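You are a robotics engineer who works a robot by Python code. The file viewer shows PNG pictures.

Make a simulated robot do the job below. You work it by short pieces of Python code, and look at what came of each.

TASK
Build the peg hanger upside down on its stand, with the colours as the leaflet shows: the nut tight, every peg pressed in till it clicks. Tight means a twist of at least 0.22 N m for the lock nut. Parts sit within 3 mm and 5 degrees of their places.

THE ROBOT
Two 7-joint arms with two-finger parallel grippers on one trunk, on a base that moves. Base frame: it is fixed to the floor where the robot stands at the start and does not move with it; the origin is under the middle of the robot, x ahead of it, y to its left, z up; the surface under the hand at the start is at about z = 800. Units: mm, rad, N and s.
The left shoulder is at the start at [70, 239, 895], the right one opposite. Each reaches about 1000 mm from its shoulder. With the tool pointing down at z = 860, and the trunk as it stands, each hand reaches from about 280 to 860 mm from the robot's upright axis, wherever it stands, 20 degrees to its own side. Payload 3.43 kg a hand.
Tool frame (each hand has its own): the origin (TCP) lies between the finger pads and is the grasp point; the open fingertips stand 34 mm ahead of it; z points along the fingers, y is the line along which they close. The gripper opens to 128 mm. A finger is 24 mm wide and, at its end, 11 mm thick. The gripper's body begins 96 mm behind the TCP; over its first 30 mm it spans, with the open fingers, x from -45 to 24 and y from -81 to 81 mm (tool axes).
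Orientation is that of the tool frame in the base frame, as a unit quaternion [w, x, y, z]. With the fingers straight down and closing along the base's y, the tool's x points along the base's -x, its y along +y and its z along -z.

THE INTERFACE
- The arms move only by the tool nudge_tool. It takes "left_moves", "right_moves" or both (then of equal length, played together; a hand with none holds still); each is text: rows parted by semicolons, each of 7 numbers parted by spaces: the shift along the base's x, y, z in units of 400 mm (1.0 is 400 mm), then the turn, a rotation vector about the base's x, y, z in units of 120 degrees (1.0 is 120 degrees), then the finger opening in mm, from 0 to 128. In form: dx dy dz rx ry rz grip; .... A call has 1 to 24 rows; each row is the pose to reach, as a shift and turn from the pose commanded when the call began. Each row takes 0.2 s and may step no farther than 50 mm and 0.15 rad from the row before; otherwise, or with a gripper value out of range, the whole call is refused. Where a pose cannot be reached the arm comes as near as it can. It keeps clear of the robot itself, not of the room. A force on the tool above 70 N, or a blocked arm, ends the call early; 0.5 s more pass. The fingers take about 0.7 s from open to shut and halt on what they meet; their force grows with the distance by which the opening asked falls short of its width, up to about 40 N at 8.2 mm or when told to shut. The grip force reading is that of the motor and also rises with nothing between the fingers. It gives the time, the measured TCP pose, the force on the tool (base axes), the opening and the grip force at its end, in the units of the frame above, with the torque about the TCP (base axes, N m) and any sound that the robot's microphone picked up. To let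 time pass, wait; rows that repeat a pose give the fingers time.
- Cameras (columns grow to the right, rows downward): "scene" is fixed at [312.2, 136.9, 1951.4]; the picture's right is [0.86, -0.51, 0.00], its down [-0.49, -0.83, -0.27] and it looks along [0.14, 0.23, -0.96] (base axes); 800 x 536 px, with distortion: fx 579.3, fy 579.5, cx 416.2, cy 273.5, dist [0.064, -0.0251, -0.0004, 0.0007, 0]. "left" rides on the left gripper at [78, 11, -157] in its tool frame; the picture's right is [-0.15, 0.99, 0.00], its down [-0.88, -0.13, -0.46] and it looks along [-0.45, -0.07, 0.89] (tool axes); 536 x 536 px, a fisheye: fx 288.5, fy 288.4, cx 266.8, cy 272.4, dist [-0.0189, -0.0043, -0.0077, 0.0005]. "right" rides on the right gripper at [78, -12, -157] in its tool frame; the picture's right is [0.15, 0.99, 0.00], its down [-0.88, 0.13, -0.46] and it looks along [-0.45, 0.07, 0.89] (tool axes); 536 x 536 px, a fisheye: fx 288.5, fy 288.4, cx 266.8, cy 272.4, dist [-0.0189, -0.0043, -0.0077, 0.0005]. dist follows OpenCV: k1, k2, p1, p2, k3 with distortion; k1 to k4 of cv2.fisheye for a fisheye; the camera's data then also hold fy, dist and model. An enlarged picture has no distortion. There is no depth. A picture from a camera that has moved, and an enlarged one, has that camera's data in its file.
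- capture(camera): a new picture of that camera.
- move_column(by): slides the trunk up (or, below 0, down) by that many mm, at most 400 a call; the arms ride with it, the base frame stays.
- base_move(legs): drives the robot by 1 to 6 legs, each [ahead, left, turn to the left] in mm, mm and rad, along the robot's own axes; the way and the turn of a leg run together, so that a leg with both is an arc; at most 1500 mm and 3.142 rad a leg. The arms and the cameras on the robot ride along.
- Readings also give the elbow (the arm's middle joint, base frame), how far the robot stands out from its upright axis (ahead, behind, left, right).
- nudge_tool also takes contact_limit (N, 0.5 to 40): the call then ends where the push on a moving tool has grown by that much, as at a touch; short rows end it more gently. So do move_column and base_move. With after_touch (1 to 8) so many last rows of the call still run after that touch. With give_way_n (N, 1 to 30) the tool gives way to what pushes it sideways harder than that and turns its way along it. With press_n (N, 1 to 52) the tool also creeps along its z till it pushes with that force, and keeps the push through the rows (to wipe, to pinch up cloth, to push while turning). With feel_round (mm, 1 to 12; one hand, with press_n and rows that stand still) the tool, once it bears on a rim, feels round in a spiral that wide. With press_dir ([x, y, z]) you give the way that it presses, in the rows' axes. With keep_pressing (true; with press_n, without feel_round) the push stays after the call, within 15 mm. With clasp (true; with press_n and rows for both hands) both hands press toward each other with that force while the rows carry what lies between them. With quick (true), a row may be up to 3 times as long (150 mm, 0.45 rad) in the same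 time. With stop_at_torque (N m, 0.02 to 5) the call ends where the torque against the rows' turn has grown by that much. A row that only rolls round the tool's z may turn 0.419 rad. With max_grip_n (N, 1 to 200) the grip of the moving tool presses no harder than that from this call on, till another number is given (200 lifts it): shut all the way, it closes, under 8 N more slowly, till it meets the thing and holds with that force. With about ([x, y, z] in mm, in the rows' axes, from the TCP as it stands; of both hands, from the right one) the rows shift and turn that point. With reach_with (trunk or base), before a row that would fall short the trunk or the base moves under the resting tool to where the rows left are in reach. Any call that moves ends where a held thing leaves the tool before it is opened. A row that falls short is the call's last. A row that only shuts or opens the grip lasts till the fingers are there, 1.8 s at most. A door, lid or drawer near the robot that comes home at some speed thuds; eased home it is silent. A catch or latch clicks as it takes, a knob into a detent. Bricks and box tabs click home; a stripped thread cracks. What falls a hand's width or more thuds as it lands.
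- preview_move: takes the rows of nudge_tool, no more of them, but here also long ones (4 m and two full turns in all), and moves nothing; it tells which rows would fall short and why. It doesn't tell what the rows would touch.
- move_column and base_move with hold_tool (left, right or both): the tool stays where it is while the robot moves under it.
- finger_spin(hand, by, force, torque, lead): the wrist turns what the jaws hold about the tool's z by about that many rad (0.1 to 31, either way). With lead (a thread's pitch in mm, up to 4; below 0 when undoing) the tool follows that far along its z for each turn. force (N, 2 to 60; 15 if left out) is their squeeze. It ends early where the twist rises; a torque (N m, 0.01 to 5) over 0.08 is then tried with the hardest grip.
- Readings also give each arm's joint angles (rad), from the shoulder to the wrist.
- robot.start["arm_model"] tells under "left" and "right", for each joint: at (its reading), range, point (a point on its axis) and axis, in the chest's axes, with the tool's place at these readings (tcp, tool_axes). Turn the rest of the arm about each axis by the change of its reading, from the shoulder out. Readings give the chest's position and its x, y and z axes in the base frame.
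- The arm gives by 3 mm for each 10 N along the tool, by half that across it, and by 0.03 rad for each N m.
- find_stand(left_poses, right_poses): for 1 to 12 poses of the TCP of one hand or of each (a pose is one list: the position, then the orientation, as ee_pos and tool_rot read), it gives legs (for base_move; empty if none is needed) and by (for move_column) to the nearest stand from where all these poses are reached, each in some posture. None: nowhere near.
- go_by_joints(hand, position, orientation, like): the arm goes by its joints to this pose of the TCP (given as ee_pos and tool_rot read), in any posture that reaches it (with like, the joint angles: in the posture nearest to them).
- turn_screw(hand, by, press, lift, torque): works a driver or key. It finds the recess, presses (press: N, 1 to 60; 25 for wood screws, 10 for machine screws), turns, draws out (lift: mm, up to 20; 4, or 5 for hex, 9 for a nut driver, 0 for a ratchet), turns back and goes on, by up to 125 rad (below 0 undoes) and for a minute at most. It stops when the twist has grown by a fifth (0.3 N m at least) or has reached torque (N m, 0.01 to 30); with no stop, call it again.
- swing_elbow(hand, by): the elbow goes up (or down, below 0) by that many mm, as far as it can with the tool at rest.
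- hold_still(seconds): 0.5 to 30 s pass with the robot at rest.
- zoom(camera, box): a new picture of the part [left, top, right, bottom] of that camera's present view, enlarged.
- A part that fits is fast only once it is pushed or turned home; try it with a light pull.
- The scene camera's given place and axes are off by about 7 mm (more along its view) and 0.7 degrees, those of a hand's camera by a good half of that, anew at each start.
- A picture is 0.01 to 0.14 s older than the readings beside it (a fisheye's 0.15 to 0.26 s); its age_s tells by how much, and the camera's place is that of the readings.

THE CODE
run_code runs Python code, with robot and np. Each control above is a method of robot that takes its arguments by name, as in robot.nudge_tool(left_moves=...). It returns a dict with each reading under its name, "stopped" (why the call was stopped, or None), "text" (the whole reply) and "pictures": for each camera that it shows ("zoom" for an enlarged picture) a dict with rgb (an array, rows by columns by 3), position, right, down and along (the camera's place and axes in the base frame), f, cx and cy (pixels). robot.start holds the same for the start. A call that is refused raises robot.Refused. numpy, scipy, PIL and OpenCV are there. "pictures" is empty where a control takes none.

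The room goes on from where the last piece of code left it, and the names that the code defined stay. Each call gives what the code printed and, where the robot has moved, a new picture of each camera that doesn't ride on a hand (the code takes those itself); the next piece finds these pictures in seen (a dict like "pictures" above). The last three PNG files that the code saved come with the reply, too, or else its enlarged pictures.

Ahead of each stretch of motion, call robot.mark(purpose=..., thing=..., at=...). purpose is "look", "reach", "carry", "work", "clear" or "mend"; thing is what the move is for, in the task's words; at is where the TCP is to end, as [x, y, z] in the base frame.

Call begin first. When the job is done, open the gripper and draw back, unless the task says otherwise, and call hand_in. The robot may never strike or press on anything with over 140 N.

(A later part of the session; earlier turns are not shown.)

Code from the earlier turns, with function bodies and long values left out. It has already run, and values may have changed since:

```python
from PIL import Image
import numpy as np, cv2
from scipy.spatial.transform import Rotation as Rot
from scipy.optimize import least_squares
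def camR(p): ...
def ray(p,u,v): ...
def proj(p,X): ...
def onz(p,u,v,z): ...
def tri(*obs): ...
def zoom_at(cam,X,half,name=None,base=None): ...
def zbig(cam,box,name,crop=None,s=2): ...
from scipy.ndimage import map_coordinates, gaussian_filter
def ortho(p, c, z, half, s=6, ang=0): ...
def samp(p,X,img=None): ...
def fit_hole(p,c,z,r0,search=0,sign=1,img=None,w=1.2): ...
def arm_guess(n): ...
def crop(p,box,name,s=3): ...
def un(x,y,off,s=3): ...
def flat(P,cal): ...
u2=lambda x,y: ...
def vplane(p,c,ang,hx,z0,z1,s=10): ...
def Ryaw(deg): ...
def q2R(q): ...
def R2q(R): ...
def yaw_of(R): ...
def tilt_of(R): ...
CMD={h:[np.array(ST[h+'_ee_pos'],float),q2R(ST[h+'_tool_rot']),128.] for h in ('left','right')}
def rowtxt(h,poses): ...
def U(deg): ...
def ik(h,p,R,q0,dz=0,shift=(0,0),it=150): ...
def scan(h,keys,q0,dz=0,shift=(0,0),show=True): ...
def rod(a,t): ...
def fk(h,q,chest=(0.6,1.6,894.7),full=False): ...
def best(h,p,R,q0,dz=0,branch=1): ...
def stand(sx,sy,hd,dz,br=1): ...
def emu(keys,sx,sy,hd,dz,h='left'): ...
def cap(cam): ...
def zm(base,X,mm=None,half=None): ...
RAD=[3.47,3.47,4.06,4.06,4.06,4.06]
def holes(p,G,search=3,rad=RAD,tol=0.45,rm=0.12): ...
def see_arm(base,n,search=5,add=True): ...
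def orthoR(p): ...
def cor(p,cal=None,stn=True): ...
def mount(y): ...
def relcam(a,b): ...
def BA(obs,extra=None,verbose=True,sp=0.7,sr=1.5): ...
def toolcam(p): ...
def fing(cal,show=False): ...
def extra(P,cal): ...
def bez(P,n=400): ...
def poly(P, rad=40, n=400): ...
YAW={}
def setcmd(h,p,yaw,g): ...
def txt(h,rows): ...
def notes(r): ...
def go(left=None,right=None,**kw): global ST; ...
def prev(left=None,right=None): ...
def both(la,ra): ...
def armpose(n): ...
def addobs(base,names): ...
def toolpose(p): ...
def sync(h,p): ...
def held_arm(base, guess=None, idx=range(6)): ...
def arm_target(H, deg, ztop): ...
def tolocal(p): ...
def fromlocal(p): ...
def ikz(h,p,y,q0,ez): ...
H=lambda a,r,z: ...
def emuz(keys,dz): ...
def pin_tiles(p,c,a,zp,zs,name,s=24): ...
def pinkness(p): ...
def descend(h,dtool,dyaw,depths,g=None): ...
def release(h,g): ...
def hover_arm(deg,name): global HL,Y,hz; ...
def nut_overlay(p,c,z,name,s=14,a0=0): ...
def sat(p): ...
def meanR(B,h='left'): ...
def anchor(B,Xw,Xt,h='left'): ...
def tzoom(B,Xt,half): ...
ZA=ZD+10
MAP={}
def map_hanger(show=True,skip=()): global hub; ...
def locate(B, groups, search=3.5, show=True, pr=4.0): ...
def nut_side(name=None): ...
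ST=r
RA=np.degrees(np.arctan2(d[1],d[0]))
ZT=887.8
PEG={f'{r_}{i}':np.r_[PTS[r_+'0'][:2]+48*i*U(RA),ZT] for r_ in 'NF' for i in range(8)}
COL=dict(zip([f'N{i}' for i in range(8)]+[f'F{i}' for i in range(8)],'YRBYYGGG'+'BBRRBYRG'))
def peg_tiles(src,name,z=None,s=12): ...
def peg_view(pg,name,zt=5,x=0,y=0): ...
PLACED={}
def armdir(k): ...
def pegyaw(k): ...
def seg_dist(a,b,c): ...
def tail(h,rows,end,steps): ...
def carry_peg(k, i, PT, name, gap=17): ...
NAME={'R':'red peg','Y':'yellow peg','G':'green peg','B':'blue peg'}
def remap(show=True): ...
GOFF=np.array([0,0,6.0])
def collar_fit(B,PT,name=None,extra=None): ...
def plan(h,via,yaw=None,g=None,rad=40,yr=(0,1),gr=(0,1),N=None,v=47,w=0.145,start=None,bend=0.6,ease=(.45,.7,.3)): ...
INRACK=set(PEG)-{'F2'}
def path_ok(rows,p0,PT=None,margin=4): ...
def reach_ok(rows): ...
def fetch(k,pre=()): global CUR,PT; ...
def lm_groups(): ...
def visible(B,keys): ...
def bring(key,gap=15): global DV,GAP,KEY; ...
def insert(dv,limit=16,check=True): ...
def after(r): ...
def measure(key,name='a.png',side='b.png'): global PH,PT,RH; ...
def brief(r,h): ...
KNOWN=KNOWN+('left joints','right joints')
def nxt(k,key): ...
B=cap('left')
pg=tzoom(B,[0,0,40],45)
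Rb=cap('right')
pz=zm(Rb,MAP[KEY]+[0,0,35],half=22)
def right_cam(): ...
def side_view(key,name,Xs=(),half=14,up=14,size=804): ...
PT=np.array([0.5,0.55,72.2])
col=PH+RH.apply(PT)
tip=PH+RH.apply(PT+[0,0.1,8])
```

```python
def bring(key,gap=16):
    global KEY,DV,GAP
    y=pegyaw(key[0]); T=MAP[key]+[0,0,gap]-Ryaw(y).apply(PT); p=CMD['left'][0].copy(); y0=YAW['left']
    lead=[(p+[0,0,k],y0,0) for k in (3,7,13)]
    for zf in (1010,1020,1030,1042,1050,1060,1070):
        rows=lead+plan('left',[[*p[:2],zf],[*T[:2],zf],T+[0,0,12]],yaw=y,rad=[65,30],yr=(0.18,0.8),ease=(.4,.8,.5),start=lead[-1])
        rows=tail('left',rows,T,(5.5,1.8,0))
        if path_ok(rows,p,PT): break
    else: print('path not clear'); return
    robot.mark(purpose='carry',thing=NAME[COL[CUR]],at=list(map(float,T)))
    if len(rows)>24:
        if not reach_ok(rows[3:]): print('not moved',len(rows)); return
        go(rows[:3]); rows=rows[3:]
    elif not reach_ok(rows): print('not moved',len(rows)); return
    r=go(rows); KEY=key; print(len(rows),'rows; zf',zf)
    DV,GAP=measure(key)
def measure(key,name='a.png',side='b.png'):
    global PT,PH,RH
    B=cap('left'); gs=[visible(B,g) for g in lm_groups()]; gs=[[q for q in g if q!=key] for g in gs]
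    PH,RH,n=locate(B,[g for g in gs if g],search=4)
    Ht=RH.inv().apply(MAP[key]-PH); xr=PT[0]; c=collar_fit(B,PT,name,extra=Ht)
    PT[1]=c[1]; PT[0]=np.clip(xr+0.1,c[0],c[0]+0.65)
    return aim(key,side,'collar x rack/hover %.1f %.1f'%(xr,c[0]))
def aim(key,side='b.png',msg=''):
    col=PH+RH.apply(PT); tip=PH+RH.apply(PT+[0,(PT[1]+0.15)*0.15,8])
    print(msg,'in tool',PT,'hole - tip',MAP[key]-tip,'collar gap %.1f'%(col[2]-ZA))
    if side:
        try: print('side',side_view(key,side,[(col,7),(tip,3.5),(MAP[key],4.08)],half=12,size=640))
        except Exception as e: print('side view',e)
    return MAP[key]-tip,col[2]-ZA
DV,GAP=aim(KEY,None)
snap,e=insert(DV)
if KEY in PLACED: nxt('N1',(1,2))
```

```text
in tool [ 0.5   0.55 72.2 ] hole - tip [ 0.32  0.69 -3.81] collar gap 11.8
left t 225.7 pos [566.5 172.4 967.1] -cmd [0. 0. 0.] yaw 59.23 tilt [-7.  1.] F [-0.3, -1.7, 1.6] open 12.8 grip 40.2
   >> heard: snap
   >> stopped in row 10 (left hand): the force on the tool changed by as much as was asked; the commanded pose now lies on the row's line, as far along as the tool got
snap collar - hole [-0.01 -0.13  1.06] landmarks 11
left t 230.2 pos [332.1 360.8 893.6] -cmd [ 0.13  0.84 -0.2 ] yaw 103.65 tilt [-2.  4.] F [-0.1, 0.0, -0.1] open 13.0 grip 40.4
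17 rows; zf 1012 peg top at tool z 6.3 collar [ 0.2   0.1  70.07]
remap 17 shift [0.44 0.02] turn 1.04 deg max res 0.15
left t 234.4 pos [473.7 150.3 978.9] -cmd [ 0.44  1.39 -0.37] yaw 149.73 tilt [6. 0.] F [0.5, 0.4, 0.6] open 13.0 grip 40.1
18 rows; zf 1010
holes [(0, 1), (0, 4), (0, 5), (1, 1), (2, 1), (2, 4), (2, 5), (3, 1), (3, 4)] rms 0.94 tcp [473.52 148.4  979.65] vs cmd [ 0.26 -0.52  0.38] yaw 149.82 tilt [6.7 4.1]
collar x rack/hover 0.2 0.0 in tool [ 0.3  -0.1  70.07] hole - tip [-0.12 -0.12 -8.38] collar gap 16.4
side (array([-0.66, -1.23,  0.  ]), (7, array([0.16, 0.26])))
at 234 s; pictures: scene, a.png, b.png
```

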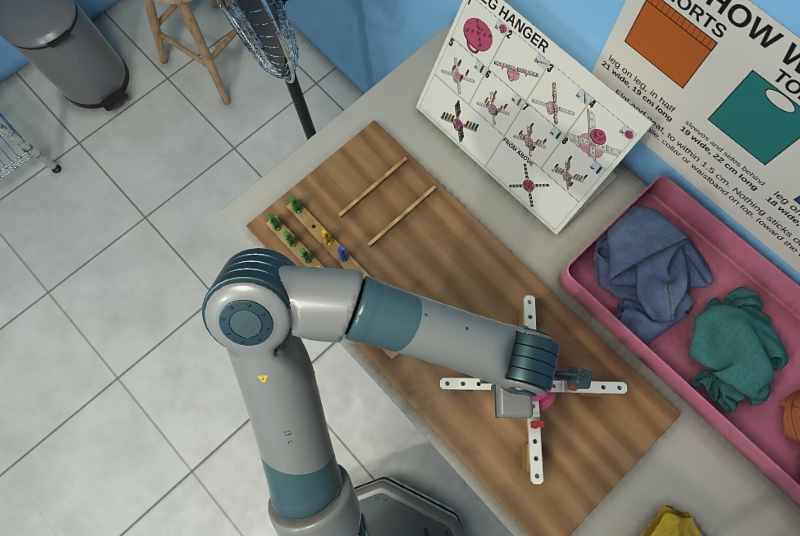

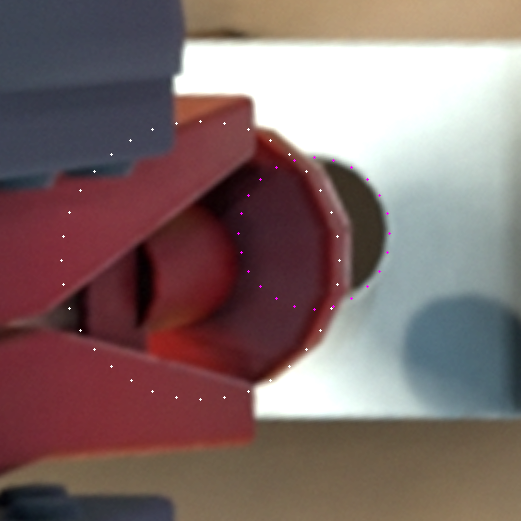

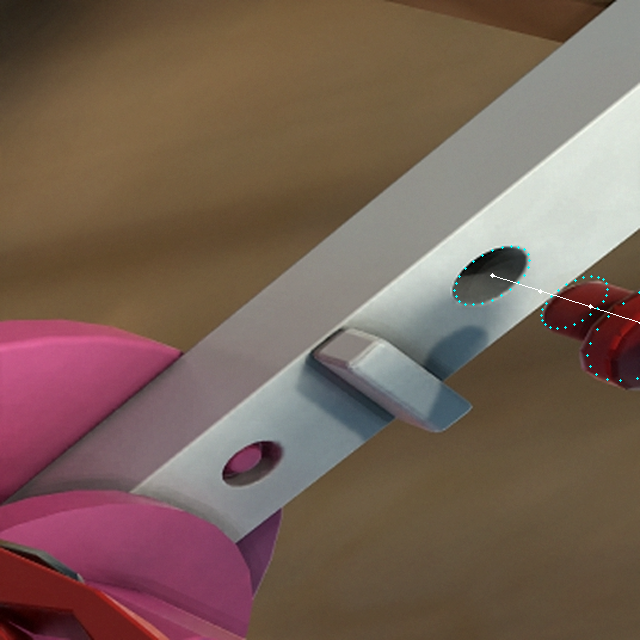

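```python
snap,e=insert(DV+[-0.2,0.1,0])
if KEY in PLACED: nxt('N0',(3,3))
```

```text
left t 237.1 pos [473.5 148.8 963.3] -cmd [0. 0. 0.] yaw 149.73 tilt [ 5. -3.] F [-1.0, 0.7, 1.0] open 13.0 grip 39.3
   >> heard: snap
   >> stopped in row 11 (left hand): the force on the tool changed by as much as was asked; the commanded pose now lies on the row's line, as far along as the tool got
snap collar - hole [-0.19  0.3  -0.32] landmarks 6
left t 241.2 pos [342.8 315.6 893.3] -cmd [-0.43  2.3  -0.5 ] yaw 103.49 tilt [-3. -0.] F [-0.2, -0.3, 0.4] open 13.0 grip 39.5
16 rows; zf 1012 peg top at tool z 5.7 collar [ 0.8  -0.3  69.55]
remap 16 shift [ 0.52 -0.14] turn 1.13 deg max res 0.15
left t 246.0 pos [612.6  64.4 979.2] -cmd [-0.66  0.12  0.45] yaw 149.15 tilt [6. 0.] F [0.6, -0.3, 0.1] open 13.0 grip 39.4
21 rows; zf 1050
holes [(0, 3), (0, 4), (0, 5), (2, 1), (2, 3), (2, 4), (2, 5), (3, 4), (3, 5)] rms 0.34 tcp [612.91  63.92 978.79] vs cmd [-0.35 -0.37  0.04] yaw 149.15 tilt [5.2 1.8]
collar x rack/hover 0.8 0.4 in tool [ 0.9  -0.5  69.55] hole - tip [ 0.27 -0.2  -8.04] collar gap 16.0
side (array([-0.61, -1.32,  0.  ]), (7, array([0.19, 0.22])))
at 246 s; pictures: scene, a.png, b.png
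```

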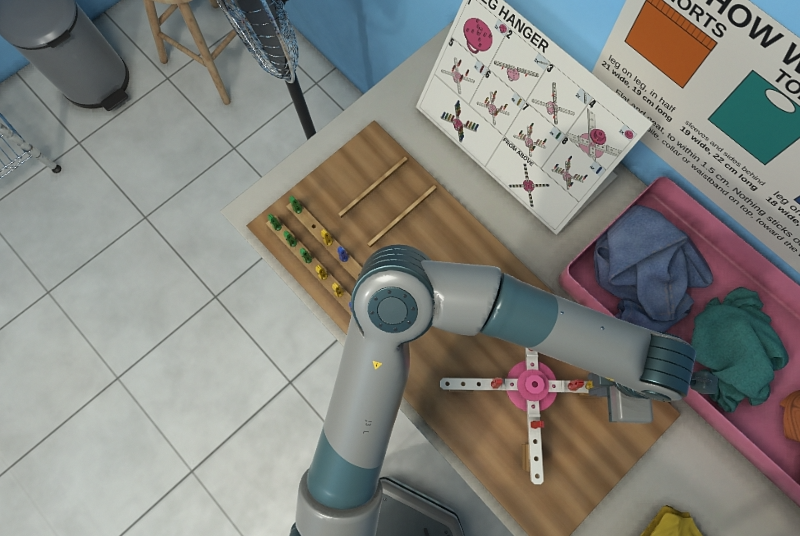

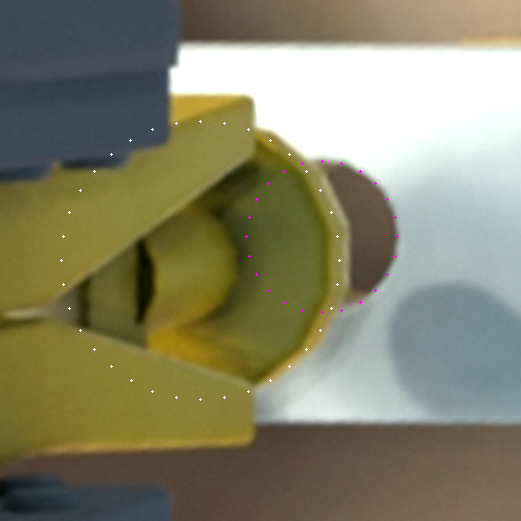

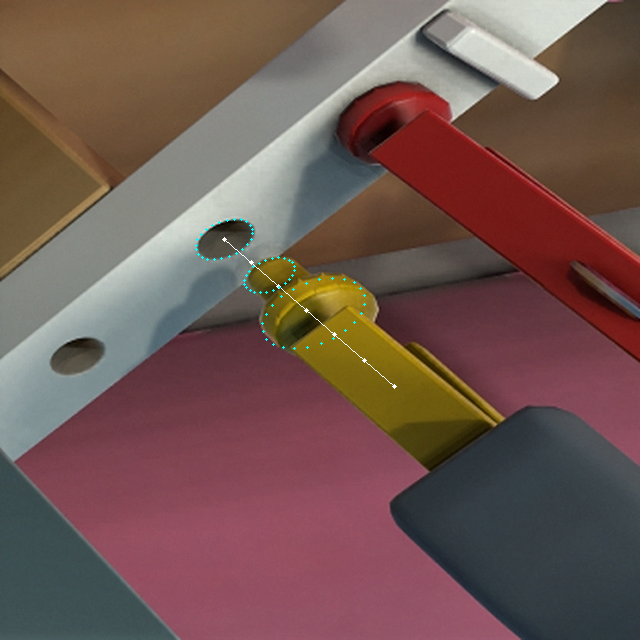

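```python
snap,e=insert(DV)
if KEY in PLACED: nxt('N3',(2,3))
```

```text
left t 248.8 pos [613.5  62.6 962.7] -cmd [0. 0. 0.] yaw 149.26 tilt [9. 2.] F [-1.0, 1.0, 0.8] open 13.0 grip 40.1
   >> heard: snap
   >> stopped in row 11 (left hand): the force on the tool changed by as much as was asked; the commanded pose now lies on the row's line, as far along as the tool got
snap collar - hole [ 0.29 -0.13  0.99] landmarks 8
left t 254.5 pos [309.2 453.5 895. ] -cmd [-0.24  0.22  1.2 ] yaw 103.56 tilt [-4. -2.] F [0.0, -0.1, -0.4] open 13.0 grip 40.0
21 rows; zf 1012 peg top at tool z 6.3 collar [-1.3   0.5  70.13]
remap 15 shift [ 0.52 -0.38] turn 1.04 deg max res 0.09
left t 259.3 pos [483.5  28.7 980.2] -cmd [ 0.59 -0.78  0.87] yaw 60.26 tilt [ 3. -1.] F [-0.1, -0.4, 0.0] open 13.0 grip 39.3
22 rows; zf 1010
holes [(1, 1), (1, 3), (1, 4), (1, 5), (2, 4), (2, 5), (3, 4), (3, 5)] rms 0.48 tcp [481.8   28.29 979.47] vs cmd [-1.11 -1.19  0.15] yaw 60.27 tilt [ 6.7 -2.4]
collar x rack/hover -1.3 -1.7 in tool [-1.2  -1.   70.13] hole - tip [-0.43  1.57 -8.16] collar gap 16.2
side (array([-0.53, -1.23,  0.  ]), (5, array([0.24, 0.18])))
at 259 s; pictures: scene, a.png, b.png
```

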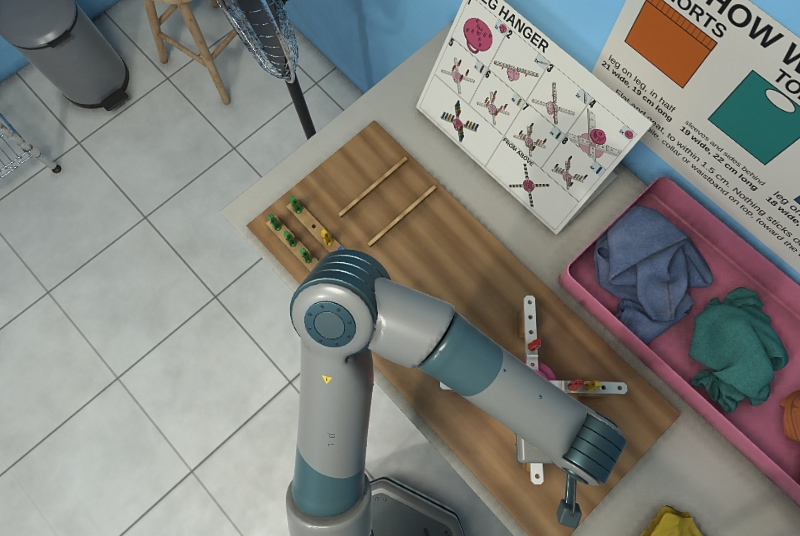

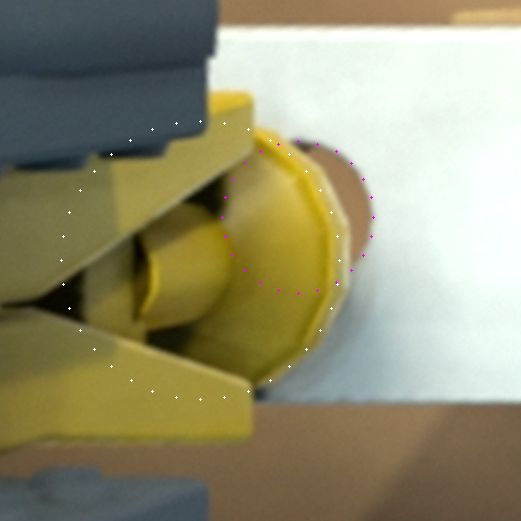

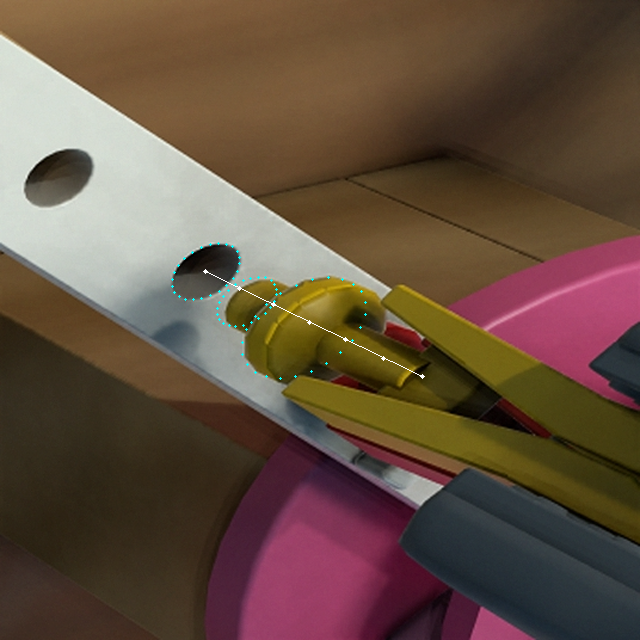

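```python
snap,e=insert(DV)
if KEY in PLACED: nxt('N4',(0,3))
```

```text
left t 261.9 pos [482.7  29.4 963. ] -cmd [0. 0. 0.] yaw 60.26 tilt [3. 2.] F [0.1, 0.3, 1.3] open 13.0 grip 39.9
   >> heard: snap
   >> stopped in row 11 (left hand): the force on the tool changed by as much as was asked; the commanded pose now lies on the row's line, as far along as the tool got
snap collar - hole [ 0.8   0.07 -0.01] landmarks 7
left t 267.6 pos [298.9 501.6 893.8] -cmd [0.72 1.66 0.  ] yaw 103.49 tilt [1. 2.] F [-0.1, -0.4, 0.5] open 13.1 grip 40.6
21 rows; zf 1012 peg top at tool z 5.5 collar [ 0.9   0.4  69.32]
remap 14 shift [ 0.52 -0.23] turn 1.16 deg max res 0.09
left t 272.1 pos [581.6 198.3 978.1] -cmd [ 0.09  2.02 -0.42] yaw 59.59 tilt [4. 0.] F [-0.5, -0.3, -1.0] open 13.1 grip 39.6
21 rows; zf 1010
holes [(0, 1), (1, 1), (1, 3), (2, 1), (3, 1), (3, 5)] rms 1.18 tcp [581.92 197.99 979.22] vs cmd [0.42 1.71 0.7 ] yaw 59.71 tilt [0.4 5.9]
collar x rack/hover 0.9 0.5 in tool [ 1.    0.4  69.32] hole - tip [ 0.16 -1.7  -8.71] collar gap 16.7
side (array([-0.66, -1.26,  0.  ]), (5, array([0.24, 0.23])))
at 272 s; pictures: scene, a.png, b.png
```

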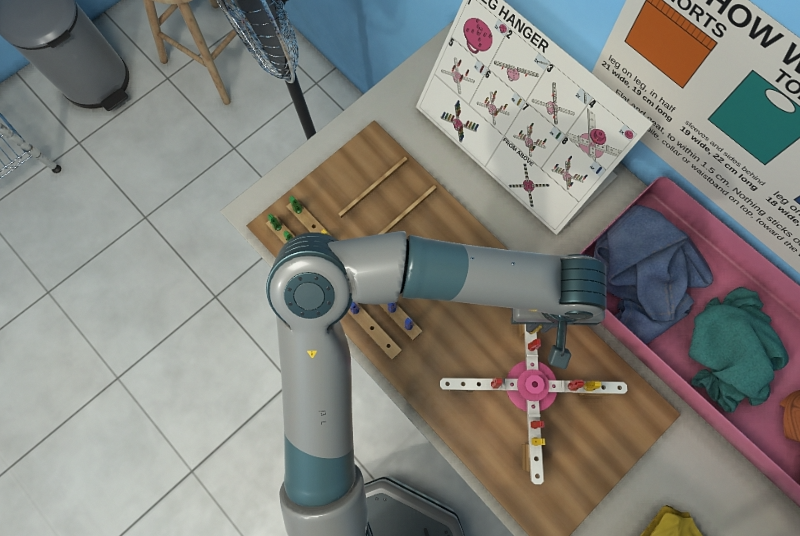

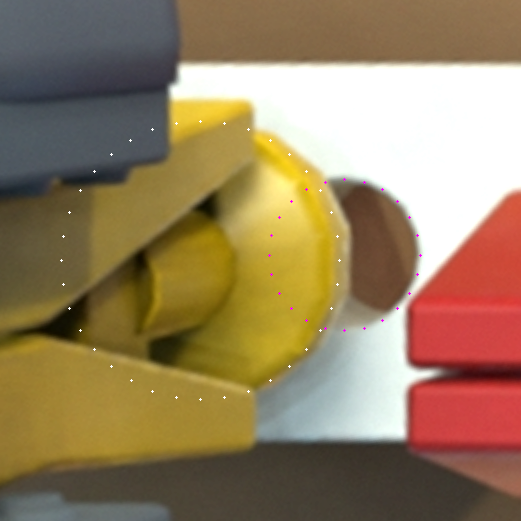

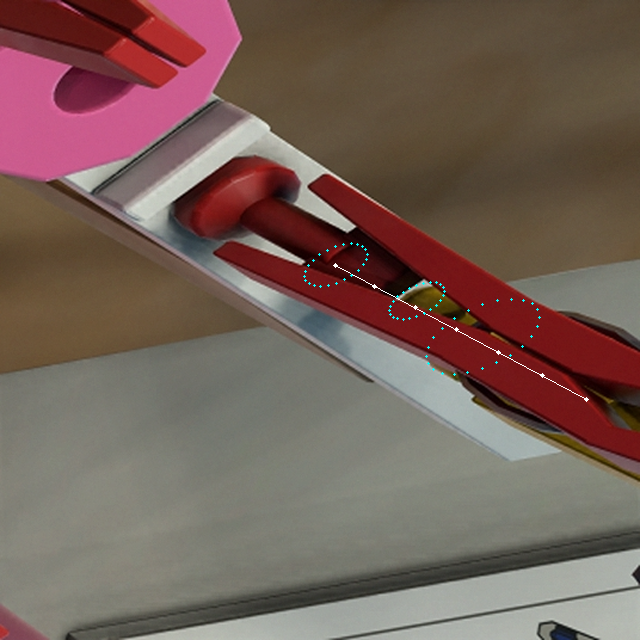

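```python
snap,e=insert(DV)
if KEY in PLACED: nxt('F5',(1,3))
```

```text
left t 275.0 pos [582.  196.4 963.1] -cmd [0. 0. 0.] yaw 59.75 tilt [4. 5.] F [-1.8, 1.5, 1.3] open 13.1 grip 39.8
   >> heard: snap
   >> stopped in row 11 (left hand): the force on the tool changed by as much as was asked; the commanded pose now lies on the row's line, as far along as the tool got
snap collar - hole [ 0.3   0.17 -0.77] landmarks 7
left t 280.0 pos [338.7 559.7 892.4] -cmd [-1.72  0.   -1.4 ] yaw 103.65 tilt [-3. -0.] F [-0.4, 0.6, 0.3] open 13.1 grip 40.3
20 rows; zf 1012 peg top at tool z 4.5 collar [-0.7  -0.1  68.34]
remap 13 shift [ 0.43 -0.23] turn 0.83 deg max res 0.09
left t 284.6 pos [448.8 161.9 978.4] -cmd [-1.12 -0.53  0.86] yaw 149.62 tilt [-0. -0.] F [0.1, 0.4, 0.1] open 13.1 grip 40.4
21 rows; zf 1010
holes [(0, 1), (1, 1), (2, 1), (3, 1)] rms 0.82 tcp [447.88 161.05 978.74] vs cmd [-2.04 -1.38  1.2 ] yaw 149.68 tilt [-2.6 -0.7]
collar x rack/hover -0.7 -1.1 in tool [-0.6  -0.1  68.34] hole - tip [ 1.9   1.63 -9.2 ] collar gap 17.2
side (array([-0.77, -1.4 ,  0.  ]), (5, array([0.2 , 0.18])))
at 285 s; pictures: scene, a.png, b.png
```

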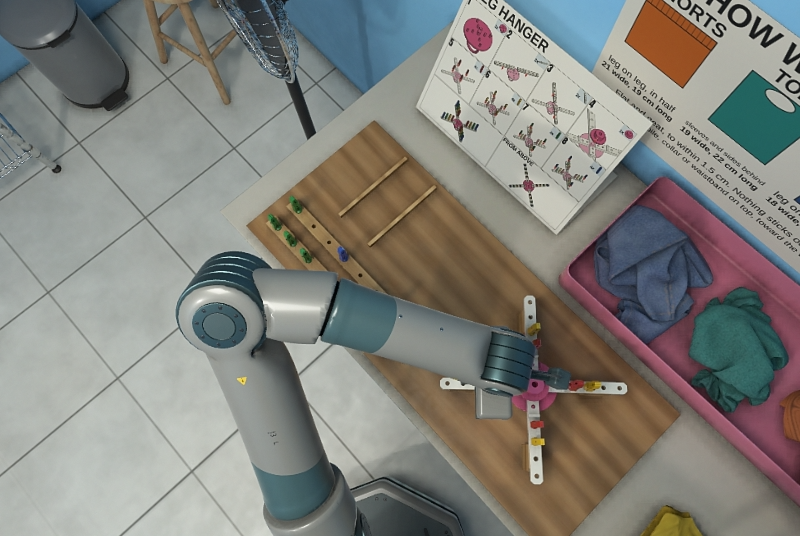

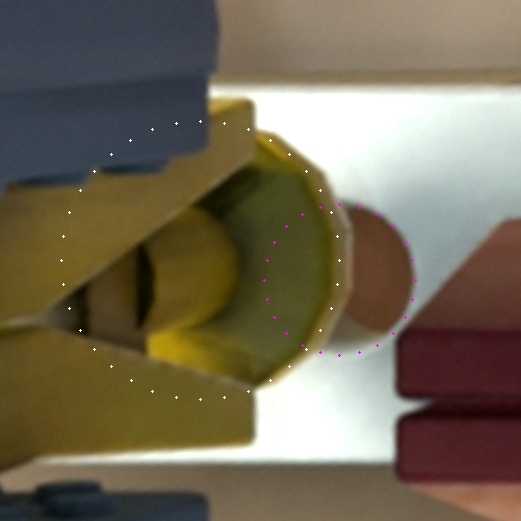

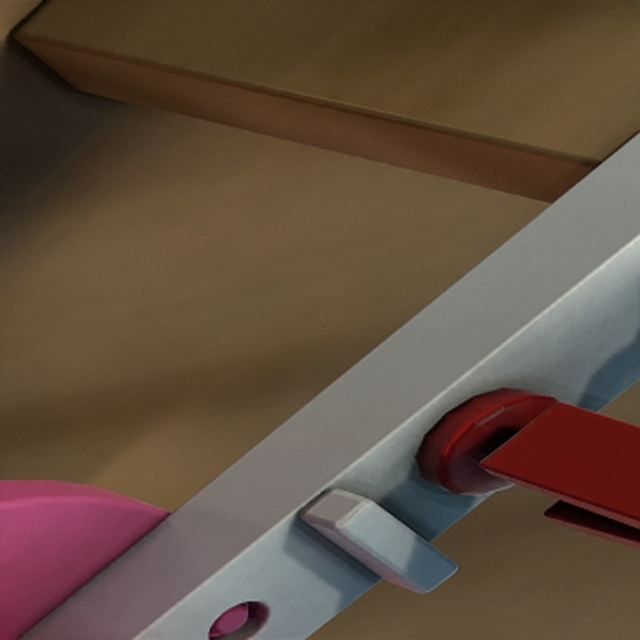

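```python
def closer(dv,gap=12):
    global DV,GAP
    y=YAW['left']; P0=PH.copy(); CMD['left']=[P0.copy(),Ryaw(y),0]; d=np.r_[dv[:2],0]; dz=GAP-gap
    rows=[(P0+d*a-[0,0,dz*b],y,0) for a,b in ((.8,.4),(1,.8),(1,1))]
    robot.mark(purpose='carry',thing=NAME[COL[CUR]],at=list(map(float,rows[-1][0])))
    go(rows); PT[0]-=0.1; DV,GAP=measure(KEY,side=None)
closer(DV)
```

```text
left t 285.5 pos [451.3 163.  970.9] -cmd [ 1.51  0.31 -2.64] yaw 149.62 tilt [-0. -0.] F [0.1, -0.3, 0.7] open 13.1 grip 40.4
holes [(0, 1), (1, 1), (2, 1), (3, 1)] rms 0.88 tcp [450.47 162.7  972.84] vs cmd [ 0.69  0.01 -0.7 ] yaw 149.67 tilt [-2.4 -1.1]
collar x rack/hover -0.7 -1.1 in tool [-0.6  -0.2  68.34] hole - tip [-0.78 -0.12 -3.3 ] collar gap 11.3
at 286 s; pictures: scene, a.png
```

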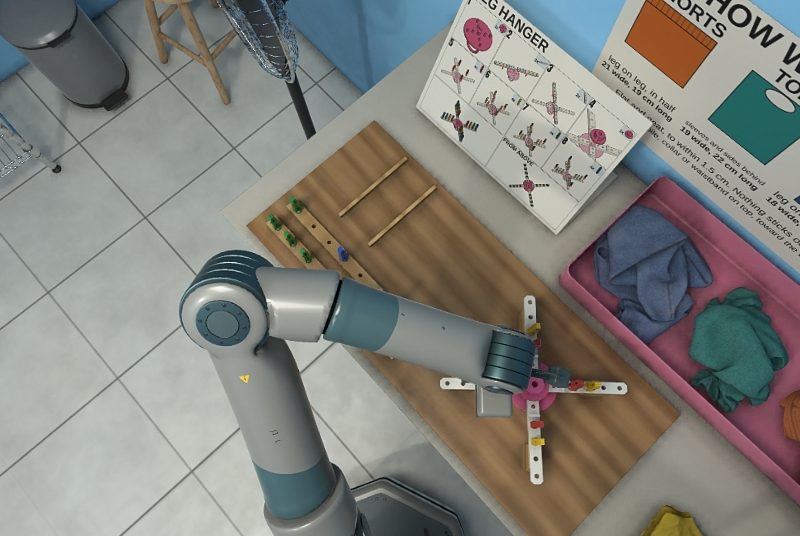

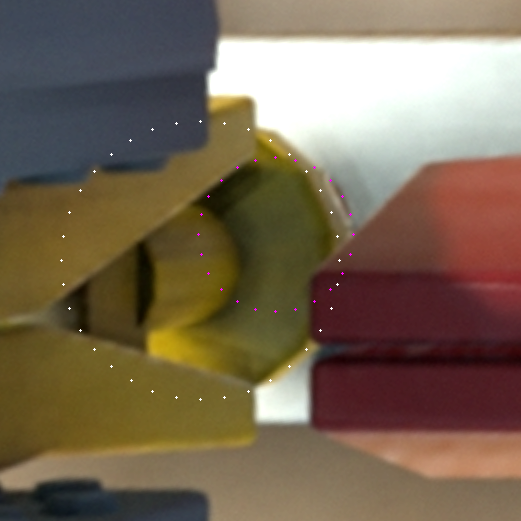

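```python
def locate(B,groups,search=3.5,show=True,pr=3.0):
    h=B['cam']; P0,R0_=toolpose(B); P0=(P0+np.array(ST[h+'_ee_pos']))/2; Rm=meanR(B,h); obs=[]
    for keys in groups:
        Xs=np.array([MAP[k] for k in keys]); c=Xs.mean(0); ext=np.linalg.norm(Xs-c,axis=1).max()+12
        p=zm(B,c,ext); o=holes(p,{k:MAP[k] for k in keys},search=search,rad={k:RAD[k[1]] for k in keys})
        obs+=[(toolcam(p),k,o[k][1]) for k in o]
    def res(q):
        R=Rot.from_rotvec(q[3:]/1000)*Rm; P=P0+q[:3]
        e=[(proj(t,R.inv().apply(MAP[k]-P))[0]-uv)/(t['f']/800*0.35) for t,k,uv in obs]
        return np.concatenate(e+[q[:3]/[2,2,0.7],q[3:]/[pr,pr,5]])
    f=least_squares(res,np.zeros(6),loss='soft_l1',f_scale=1.5); q=f.x
    P,R=P0+q[:3],Rot.from_rotvec(q[3:]/1000)*Rm
    if show: print('holes',[k for _,k,_ in obs],'rms %.2f'%np.sqrt((f.fun**2).mean()),'tcp',P,'vs cmd',P-CMD[h][0],'yaw %.2f'%yaw_of(R),'tilt',tilt_of(R).round(1))
    return P,R,len(obs)
def rim_fit(B,Ht,c):
    pg=tzoom(B,Ht,20); t=toolcam(pg); g=gaussian_filter(pg['rgb'].astype(float).min(2),0.8); g=np.log(g+15)
    o=t['position']; k_=(Ht[2]-o[2])/(PT[2]-o[2]); cc=o[:2]+(np.array(c)-o[:2])*k_
    th=np.radians(np.arange(-100,101,5)); Uv=np.c_[np.cos(th),np.sin(th)]
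    d=np.array([(a,b) for a in np.arange(-3,3.01,0.1) for b in np.arange(-3,3.01,0.1)])+Ht[:2]
    def ring(rr):
        Pn=(d[:,None]+Uv[None]*rr).reshape(-1,2); return samp(t,np.c_[Pn,np.full(len(Pn),Ht[2])],g).reshape(len(d),-1)
    vis=np.linalg.norm(d[:,None]+Uv[None]*3.5-cc,axis=2)>7.7*k_
    sc=ring(4.3)+ring(4.55)-ring(3.8)-ring(3.55); sc=(np.sign(sc)*np.sqrt(abs(sc))*vis).sum(1)/np.maximum(vis.sum(1),18)
    j=np.argmax(sc); return d[j],sc[j],vis[j].sum()
def measure(key,name='a.png',side='b.png'):
    global PT,PH,RH
    B=cap('left'); gs=[visible(B,g) for g in lm_groups()]; gs=[[q for q in g if q!=key] for g in gs]
    PH,RH,n=locate(B,[g for g in gs if g],search=4)
    Ht=RH.inv().apply(MAP[key]-PH); xr=PT[0]; c=collar_fit(B,PT)
    h2,sc,nv=rim_fit(B,Ht,c); print('rim - map',h2-Ht[:2],'score %.2f'%sc,'points',nv)
    if (n<3 or np.linalg.norm(h2-Ht[:2])<0.8) and sc>0.6 and nv>=14:
        w=1 if n<3 else 0.6; PH=PH-RH.apply(np.r_[(h2-Ht[:2])*w,0]); Ht=RH.inv().apply(MAP[key]-PH)
    c=collar_fit(B,PT,name,extra=Ht)
    PT[1]=c[1]; PT[0]=np.clip(xr+0.1,c[0],c[0]+0.65)
    return aim(key,side,'collar x rack/hover %.1f %.1f'%(xr,c[0]))
snap,e=insert(DV*0.8)
if KEY in PLACED: nxt('N5',(3,4))
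```

```text
left t 287.9 pos [450.3 162.5 962.9] -cmd [0. 0. 0.] yaw 149.73 tilt [-3.  5.] F [-2.1, 0.0, -0.4] open 13.1 grip 39.6
   >> heard: snap
   >> stopped in row 9 (left hand): the force on the tool changed by as much as was asked; the commanded pose now lies on the row's line, as far along as the tool got
snap collar - hole [0.28 0.01 0.58] landmarks 6
left t 292.6 pos [285.7 547.3 891.3] -cmd [-1.21  0.7  -2.5 ] yaw 103.65 tilt [-0. -0.] F [0.5, -0.1, 0.6] open 12.9 grip 40.0
19 rows; zf 1012 peg top at tool z 4.1 collar [ 0.1  -0.8  67.86]
remap 12 shift [ 0.42 -0.34] turn 0.73 deg max res 0.11
left t 293.7 pos [286.7 546.9 906.2] -cmd [-0.21  0.3  -0.6 ] yaw 103.65 tilt [-3. -0.] F [-1.1, 0.6, 0.4] open 12.9 grip 40.2
left t 298.6 pos [637.1  48.1 976.6] -cmd [-0.02 -0.15 -0.46] yaw 148.68 tilt [ 1. -2.] F [0.1, -0.3, -0.2] open 12.9 grip 40.6
23 rows; zf 1050
holes [(0, 4), (0, 5), (2, 4), (2, 5), (3, 5)] rms 0.33 tcp [637.43  47.53 976.36] vs cmd [ 0.31 -0.72 -0.7 ] yaw 148.69 tilt [ 3.1 -1.2]
rim - map [0.1 0. ] score 1.38 points 18
collar x rack/hover 0.1 -0.2 in tool [ 0.2  -0.8  67.86] hole - tip [-0.49  0.42 -7.31] collar gap 15.3
side (array([-0.6 , -1.32,  0.  ]), (5, array([0.23, 0.25])))
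at 299 s; pictures: scene, a.png, b.png
```

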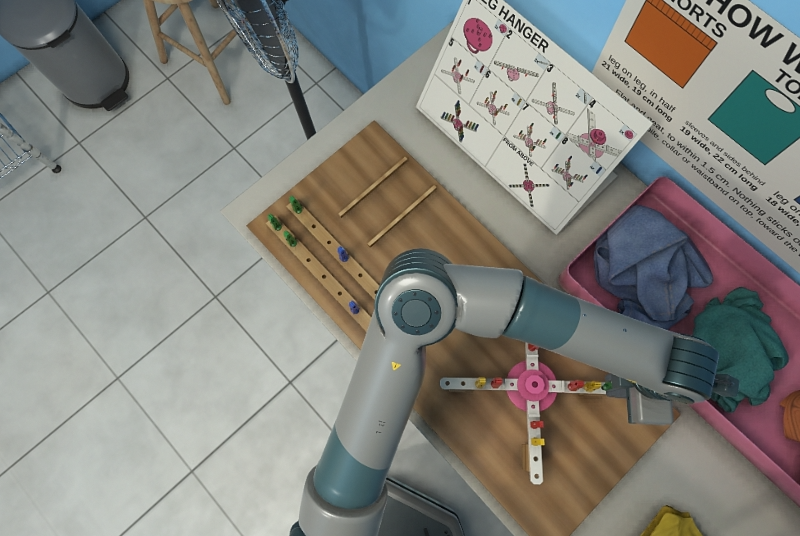

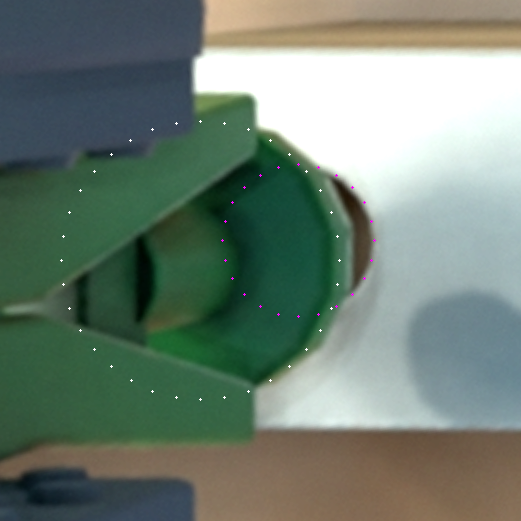

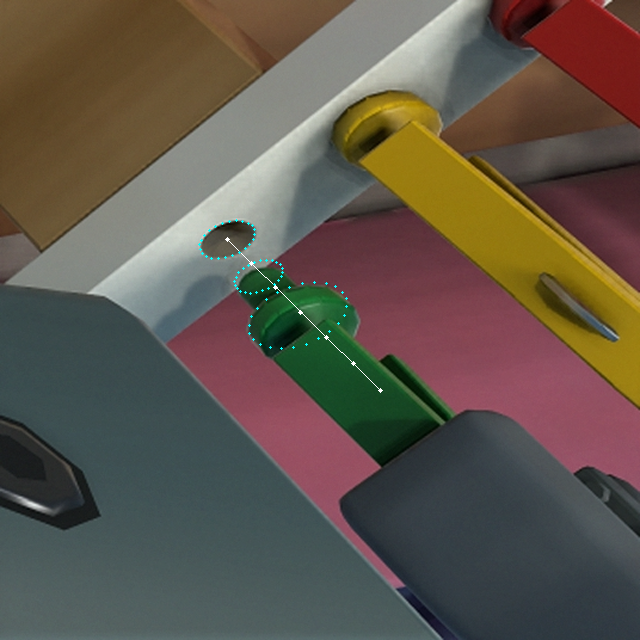

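```python
snap,e=insert(DV)
if KEY in PLACED: nxt('N6',(2,4))
```

```text
left t 301.6 pos [636.5  48.4 960. ] -cmd [0. 0. 0.] yaw 148.79 tilt [ 5. -4.] F [-1.1, 0.0, 1.3] open 12.9 grip 40.4
   >> heard: snap
   >> stopped in row 11 (left hand): the force on the tool changed by as much as was asked; the commanded pose now lies on the row's line, as far along as the tool got
snap collar - hole [-0.22  0.25 -0.02] landmarks 3
left t 308.1 pos [274.  593.7 893.1] -cmd [-1.65  0.44 -0.7 ] yaw 103.65 tilt [-4. -2.] F [-0.3, -0.3, 0.9] open 12.8 grip 40.0
24 rows; zf 1012 peg top at tool z 4.7 collar [-0.1  -0.9  68.52]
remap 10 shift [ 0.31 -0.32] turn 0.63 deg max res 0.09
left t 309.0 pos [274.8 593.4 905.6] -cmd [-0.85  0.14 -1.2 ] yaw 103.65 tilt [-4. -2.] F [-0.4, 0.3, 0.5] open 12.8 grip 40.0
left t 313.8 pos [467.1   7.4 977. ] -cmd [-0.3  -0.04 -0.72] yaw 60.00 tilt [2. 1.] F [1.0, 1.2, 0.2] open 12.8 grip 40.2
22 rows; zf 1010
holes [(1, 4), (1, 5), (2, 5), (3, 5)] rms 0.51 tcp [467.7    7.34 977.52] vs cmd [ 0.3  -0.09 -0.2 ] yaw 60.00 tilt [ 3.9 -0.1]
rim - map [-0.2  0. ] score 1.67 points 25
collar x rack/hover -0.1 -0.3 in tool [ 0.   -0.6  68.52] hole - tip [ 0.   -0.14 -7.8 ] collar gap 15.8
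side (array([-0.54, -1.39,  0.  ]), (3, array([0.29, 0.25])))
at 314 s; pictures: scene, a.png, b.png
```

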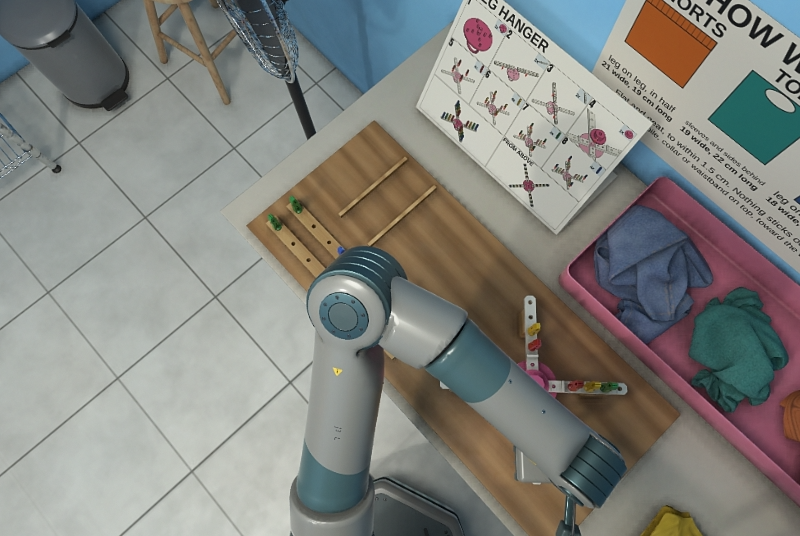

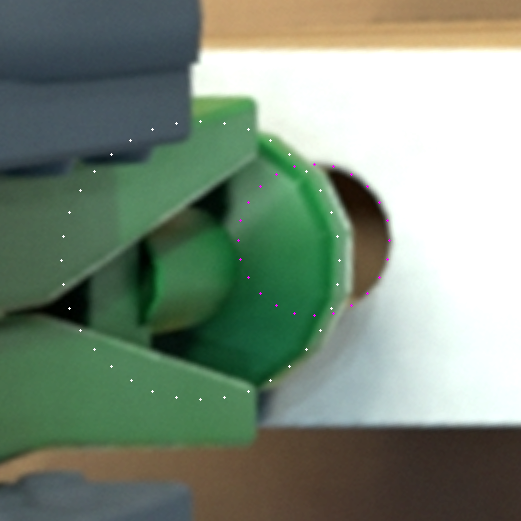

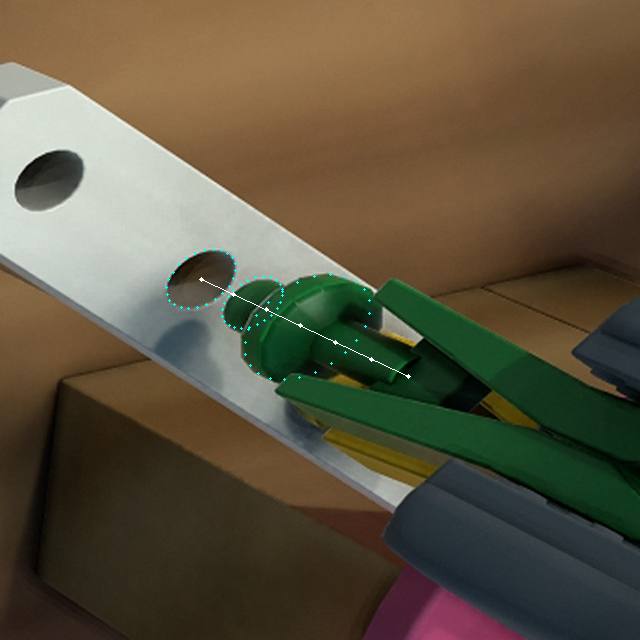

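```python
def fetch(k):
    global PT,CUR
    G=PEG[k]+GOFF; p=CMD['left'][0].copy(); rows=[(p,YAW['left'],27)]
    for zf in (1012,1020,1030,1040):
        body=plan('left',[[*p[:2],zf],[*G[:2],zf],G+[0,0,14]],yaw=RA,g=30,rad=[25,70],yr=(0.13,0.75),start=(p,YAW['left'],27),ease=(.45,.8,.5))
        body=tail('left',body,G,(4,0))
        if path_ok(body,p): break
    else: print('path not clear'); return
    if not reach_ok(body): print('not moved',len(body)); return
    robot.mark(purpose='reach',thing=NAME[COL[k]],at=list(map(float,G)))
    shut=[(G,RA,0)]
    if len(body)<=22: r=go(rows+body+shut)
    elif len(body)==23: go(rows); r=go(body+shut)
    else: go(rows); go(body); r=go(shut)
    CUR=k; INRACK.discard(k)
    B=cap('left'); zt=np.mean([r['left_ee_pos'][2],toolpose(B)[0][2],G[2]-0.5])-ZT
    PT=np.array([0,0,zt+63.8]); PT[:2]=collar_fit(B,PT); print(len(body),'rows; zf',zf,'peg top at tool z %.1f'%zt,'collar',PT)
    remap(); return r
snap,e=insert(DV+[0.1,0.15,0])
if KEY in PLACED: nxt('F7',(0,4))
```

```text
left t 316.5 pos [467.1   7.4 963.1] -cmd [0. 0. 0.] yaw 60.00 tilt [ 3. -5.] F [1.2, 0.0, 0.8] open 12.8 grip 40.9
   >> heard: snap
   >> stopped in row 11 (left hand): the force on the tool changed by as much as was asked; the commanded pose now lies on the row's line, as far along as the tool got
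snap collar - hole [-0.05 -0.06  1.46] landmarks 3
at 316 s; pictures: scene, 634_zoom.png, 635_zoom.png, 636_zoom.png
```

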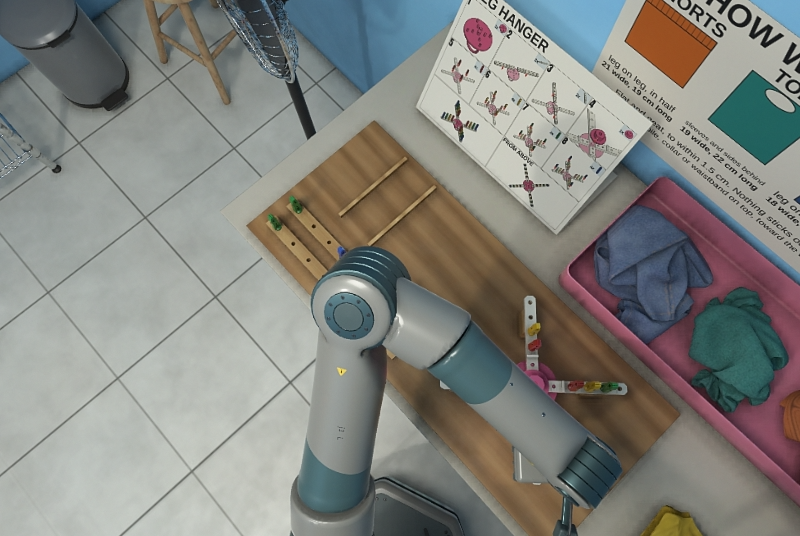

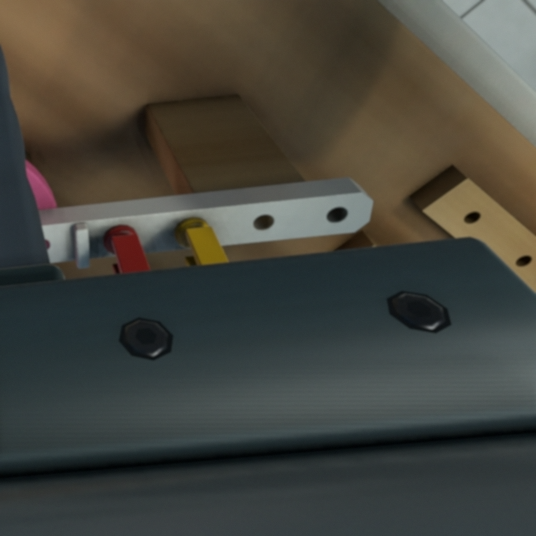

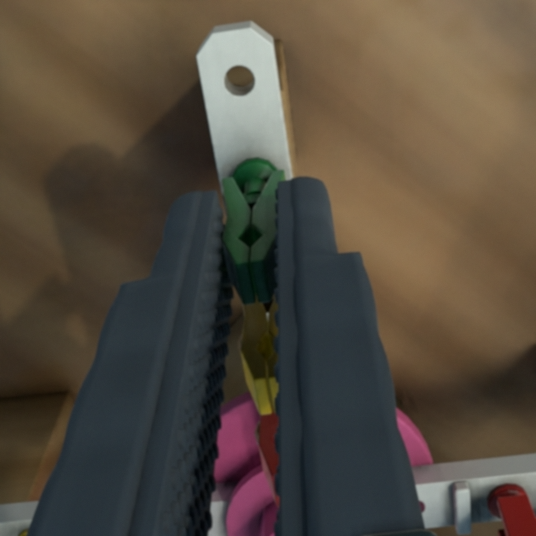

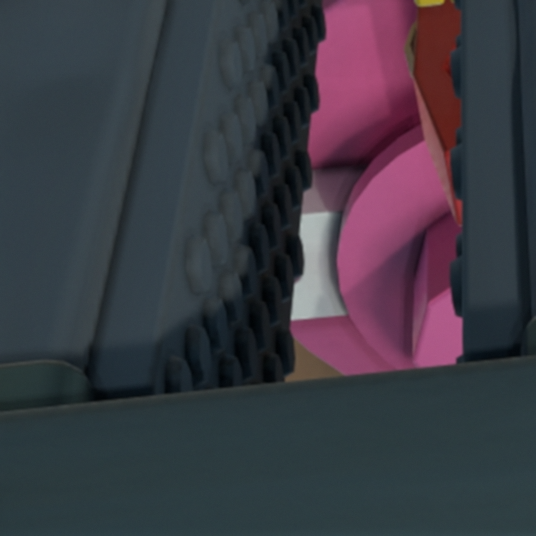

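```python
print(side_view(KEY,'a.png',[(MAP[KEY],7),(MAP[(2,5)],4.08)],half=12,up=5,size=900))
```

```text
(array([-0.56, -0.85,  0.  ]), (2, array([0.1 , 0.07])))
at 316 s; pictures: a.png
```

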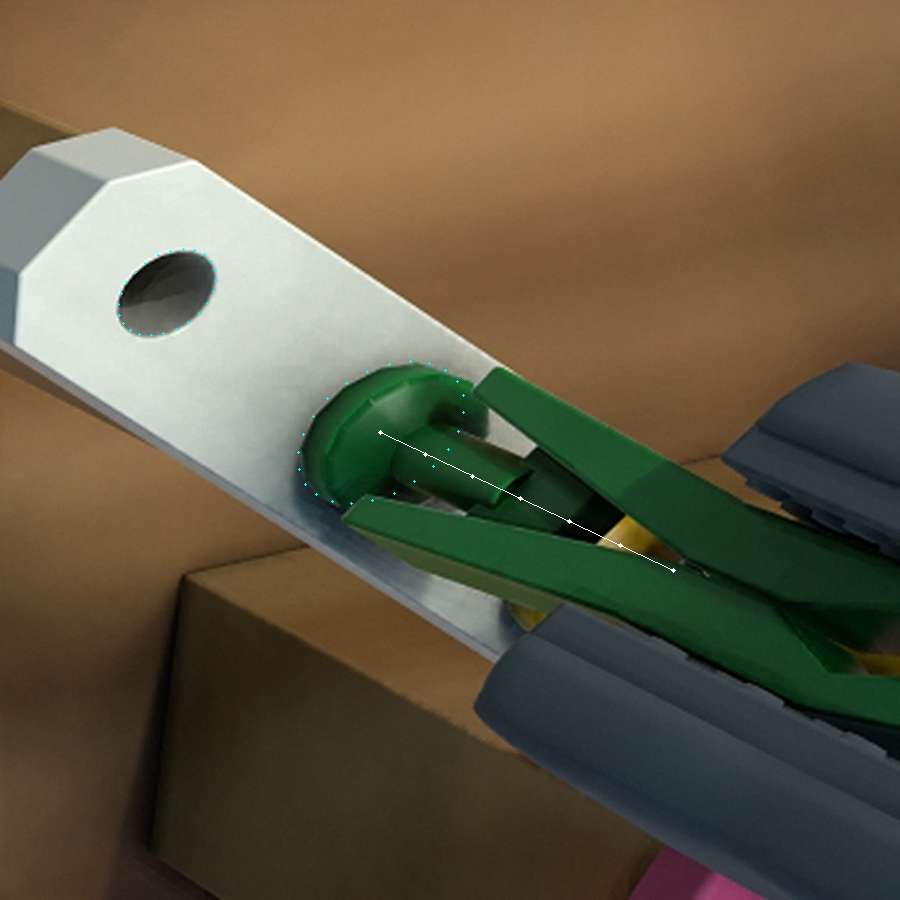

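```python
PLACED[KEY]='G'
nxt('F7',(0,4))
```

```text
left t 322.9 pos [318.1 653.2 894. ] -cmd [0.21 0.18 0.2 ] yaw 103.56 tilt [-2.  1.] F [-0.4, -0.5, -0.5] open 12.8 grip 39.8
22 rows; zf 1012 peg top at tool z 5.6 collar [-1.5   0.   69.44]
remap 9 shift [ 0.21 -0.5 ] turn 0.65 deg max res 0.10
left t 327.7 pos [594.  218.3 977.7] -cmd [-0.67  0.54 -0.94] yaw 59.33 tilt [-3.  1.] F [0.4, 0.5, -0.3] open 12.8 grip 40.2
23 rows; zf 1010
holes [(0, 1), (1, 1), (1, 5), (2, 1), (3, 1)] rms 1.09 tcp [595.4  218.11 979.12] vs cmd [0.73 0.35 0.48] yaw 59.32 tilt [-6.7  2.9]
rim - map [-0.3  0.1] score 1.17 points 26
collar x rack/hover -1.5 -1.7 in tool [-1.4   0.   69.44] hole - tip [-0.39  0.43 -8.47] collar gap 16.5
side (array([-0.66, -1.58,  0.  ]), (3, array([0.22, 0.23])))
at 328 s; pictures: scene, a.png, b.png
```

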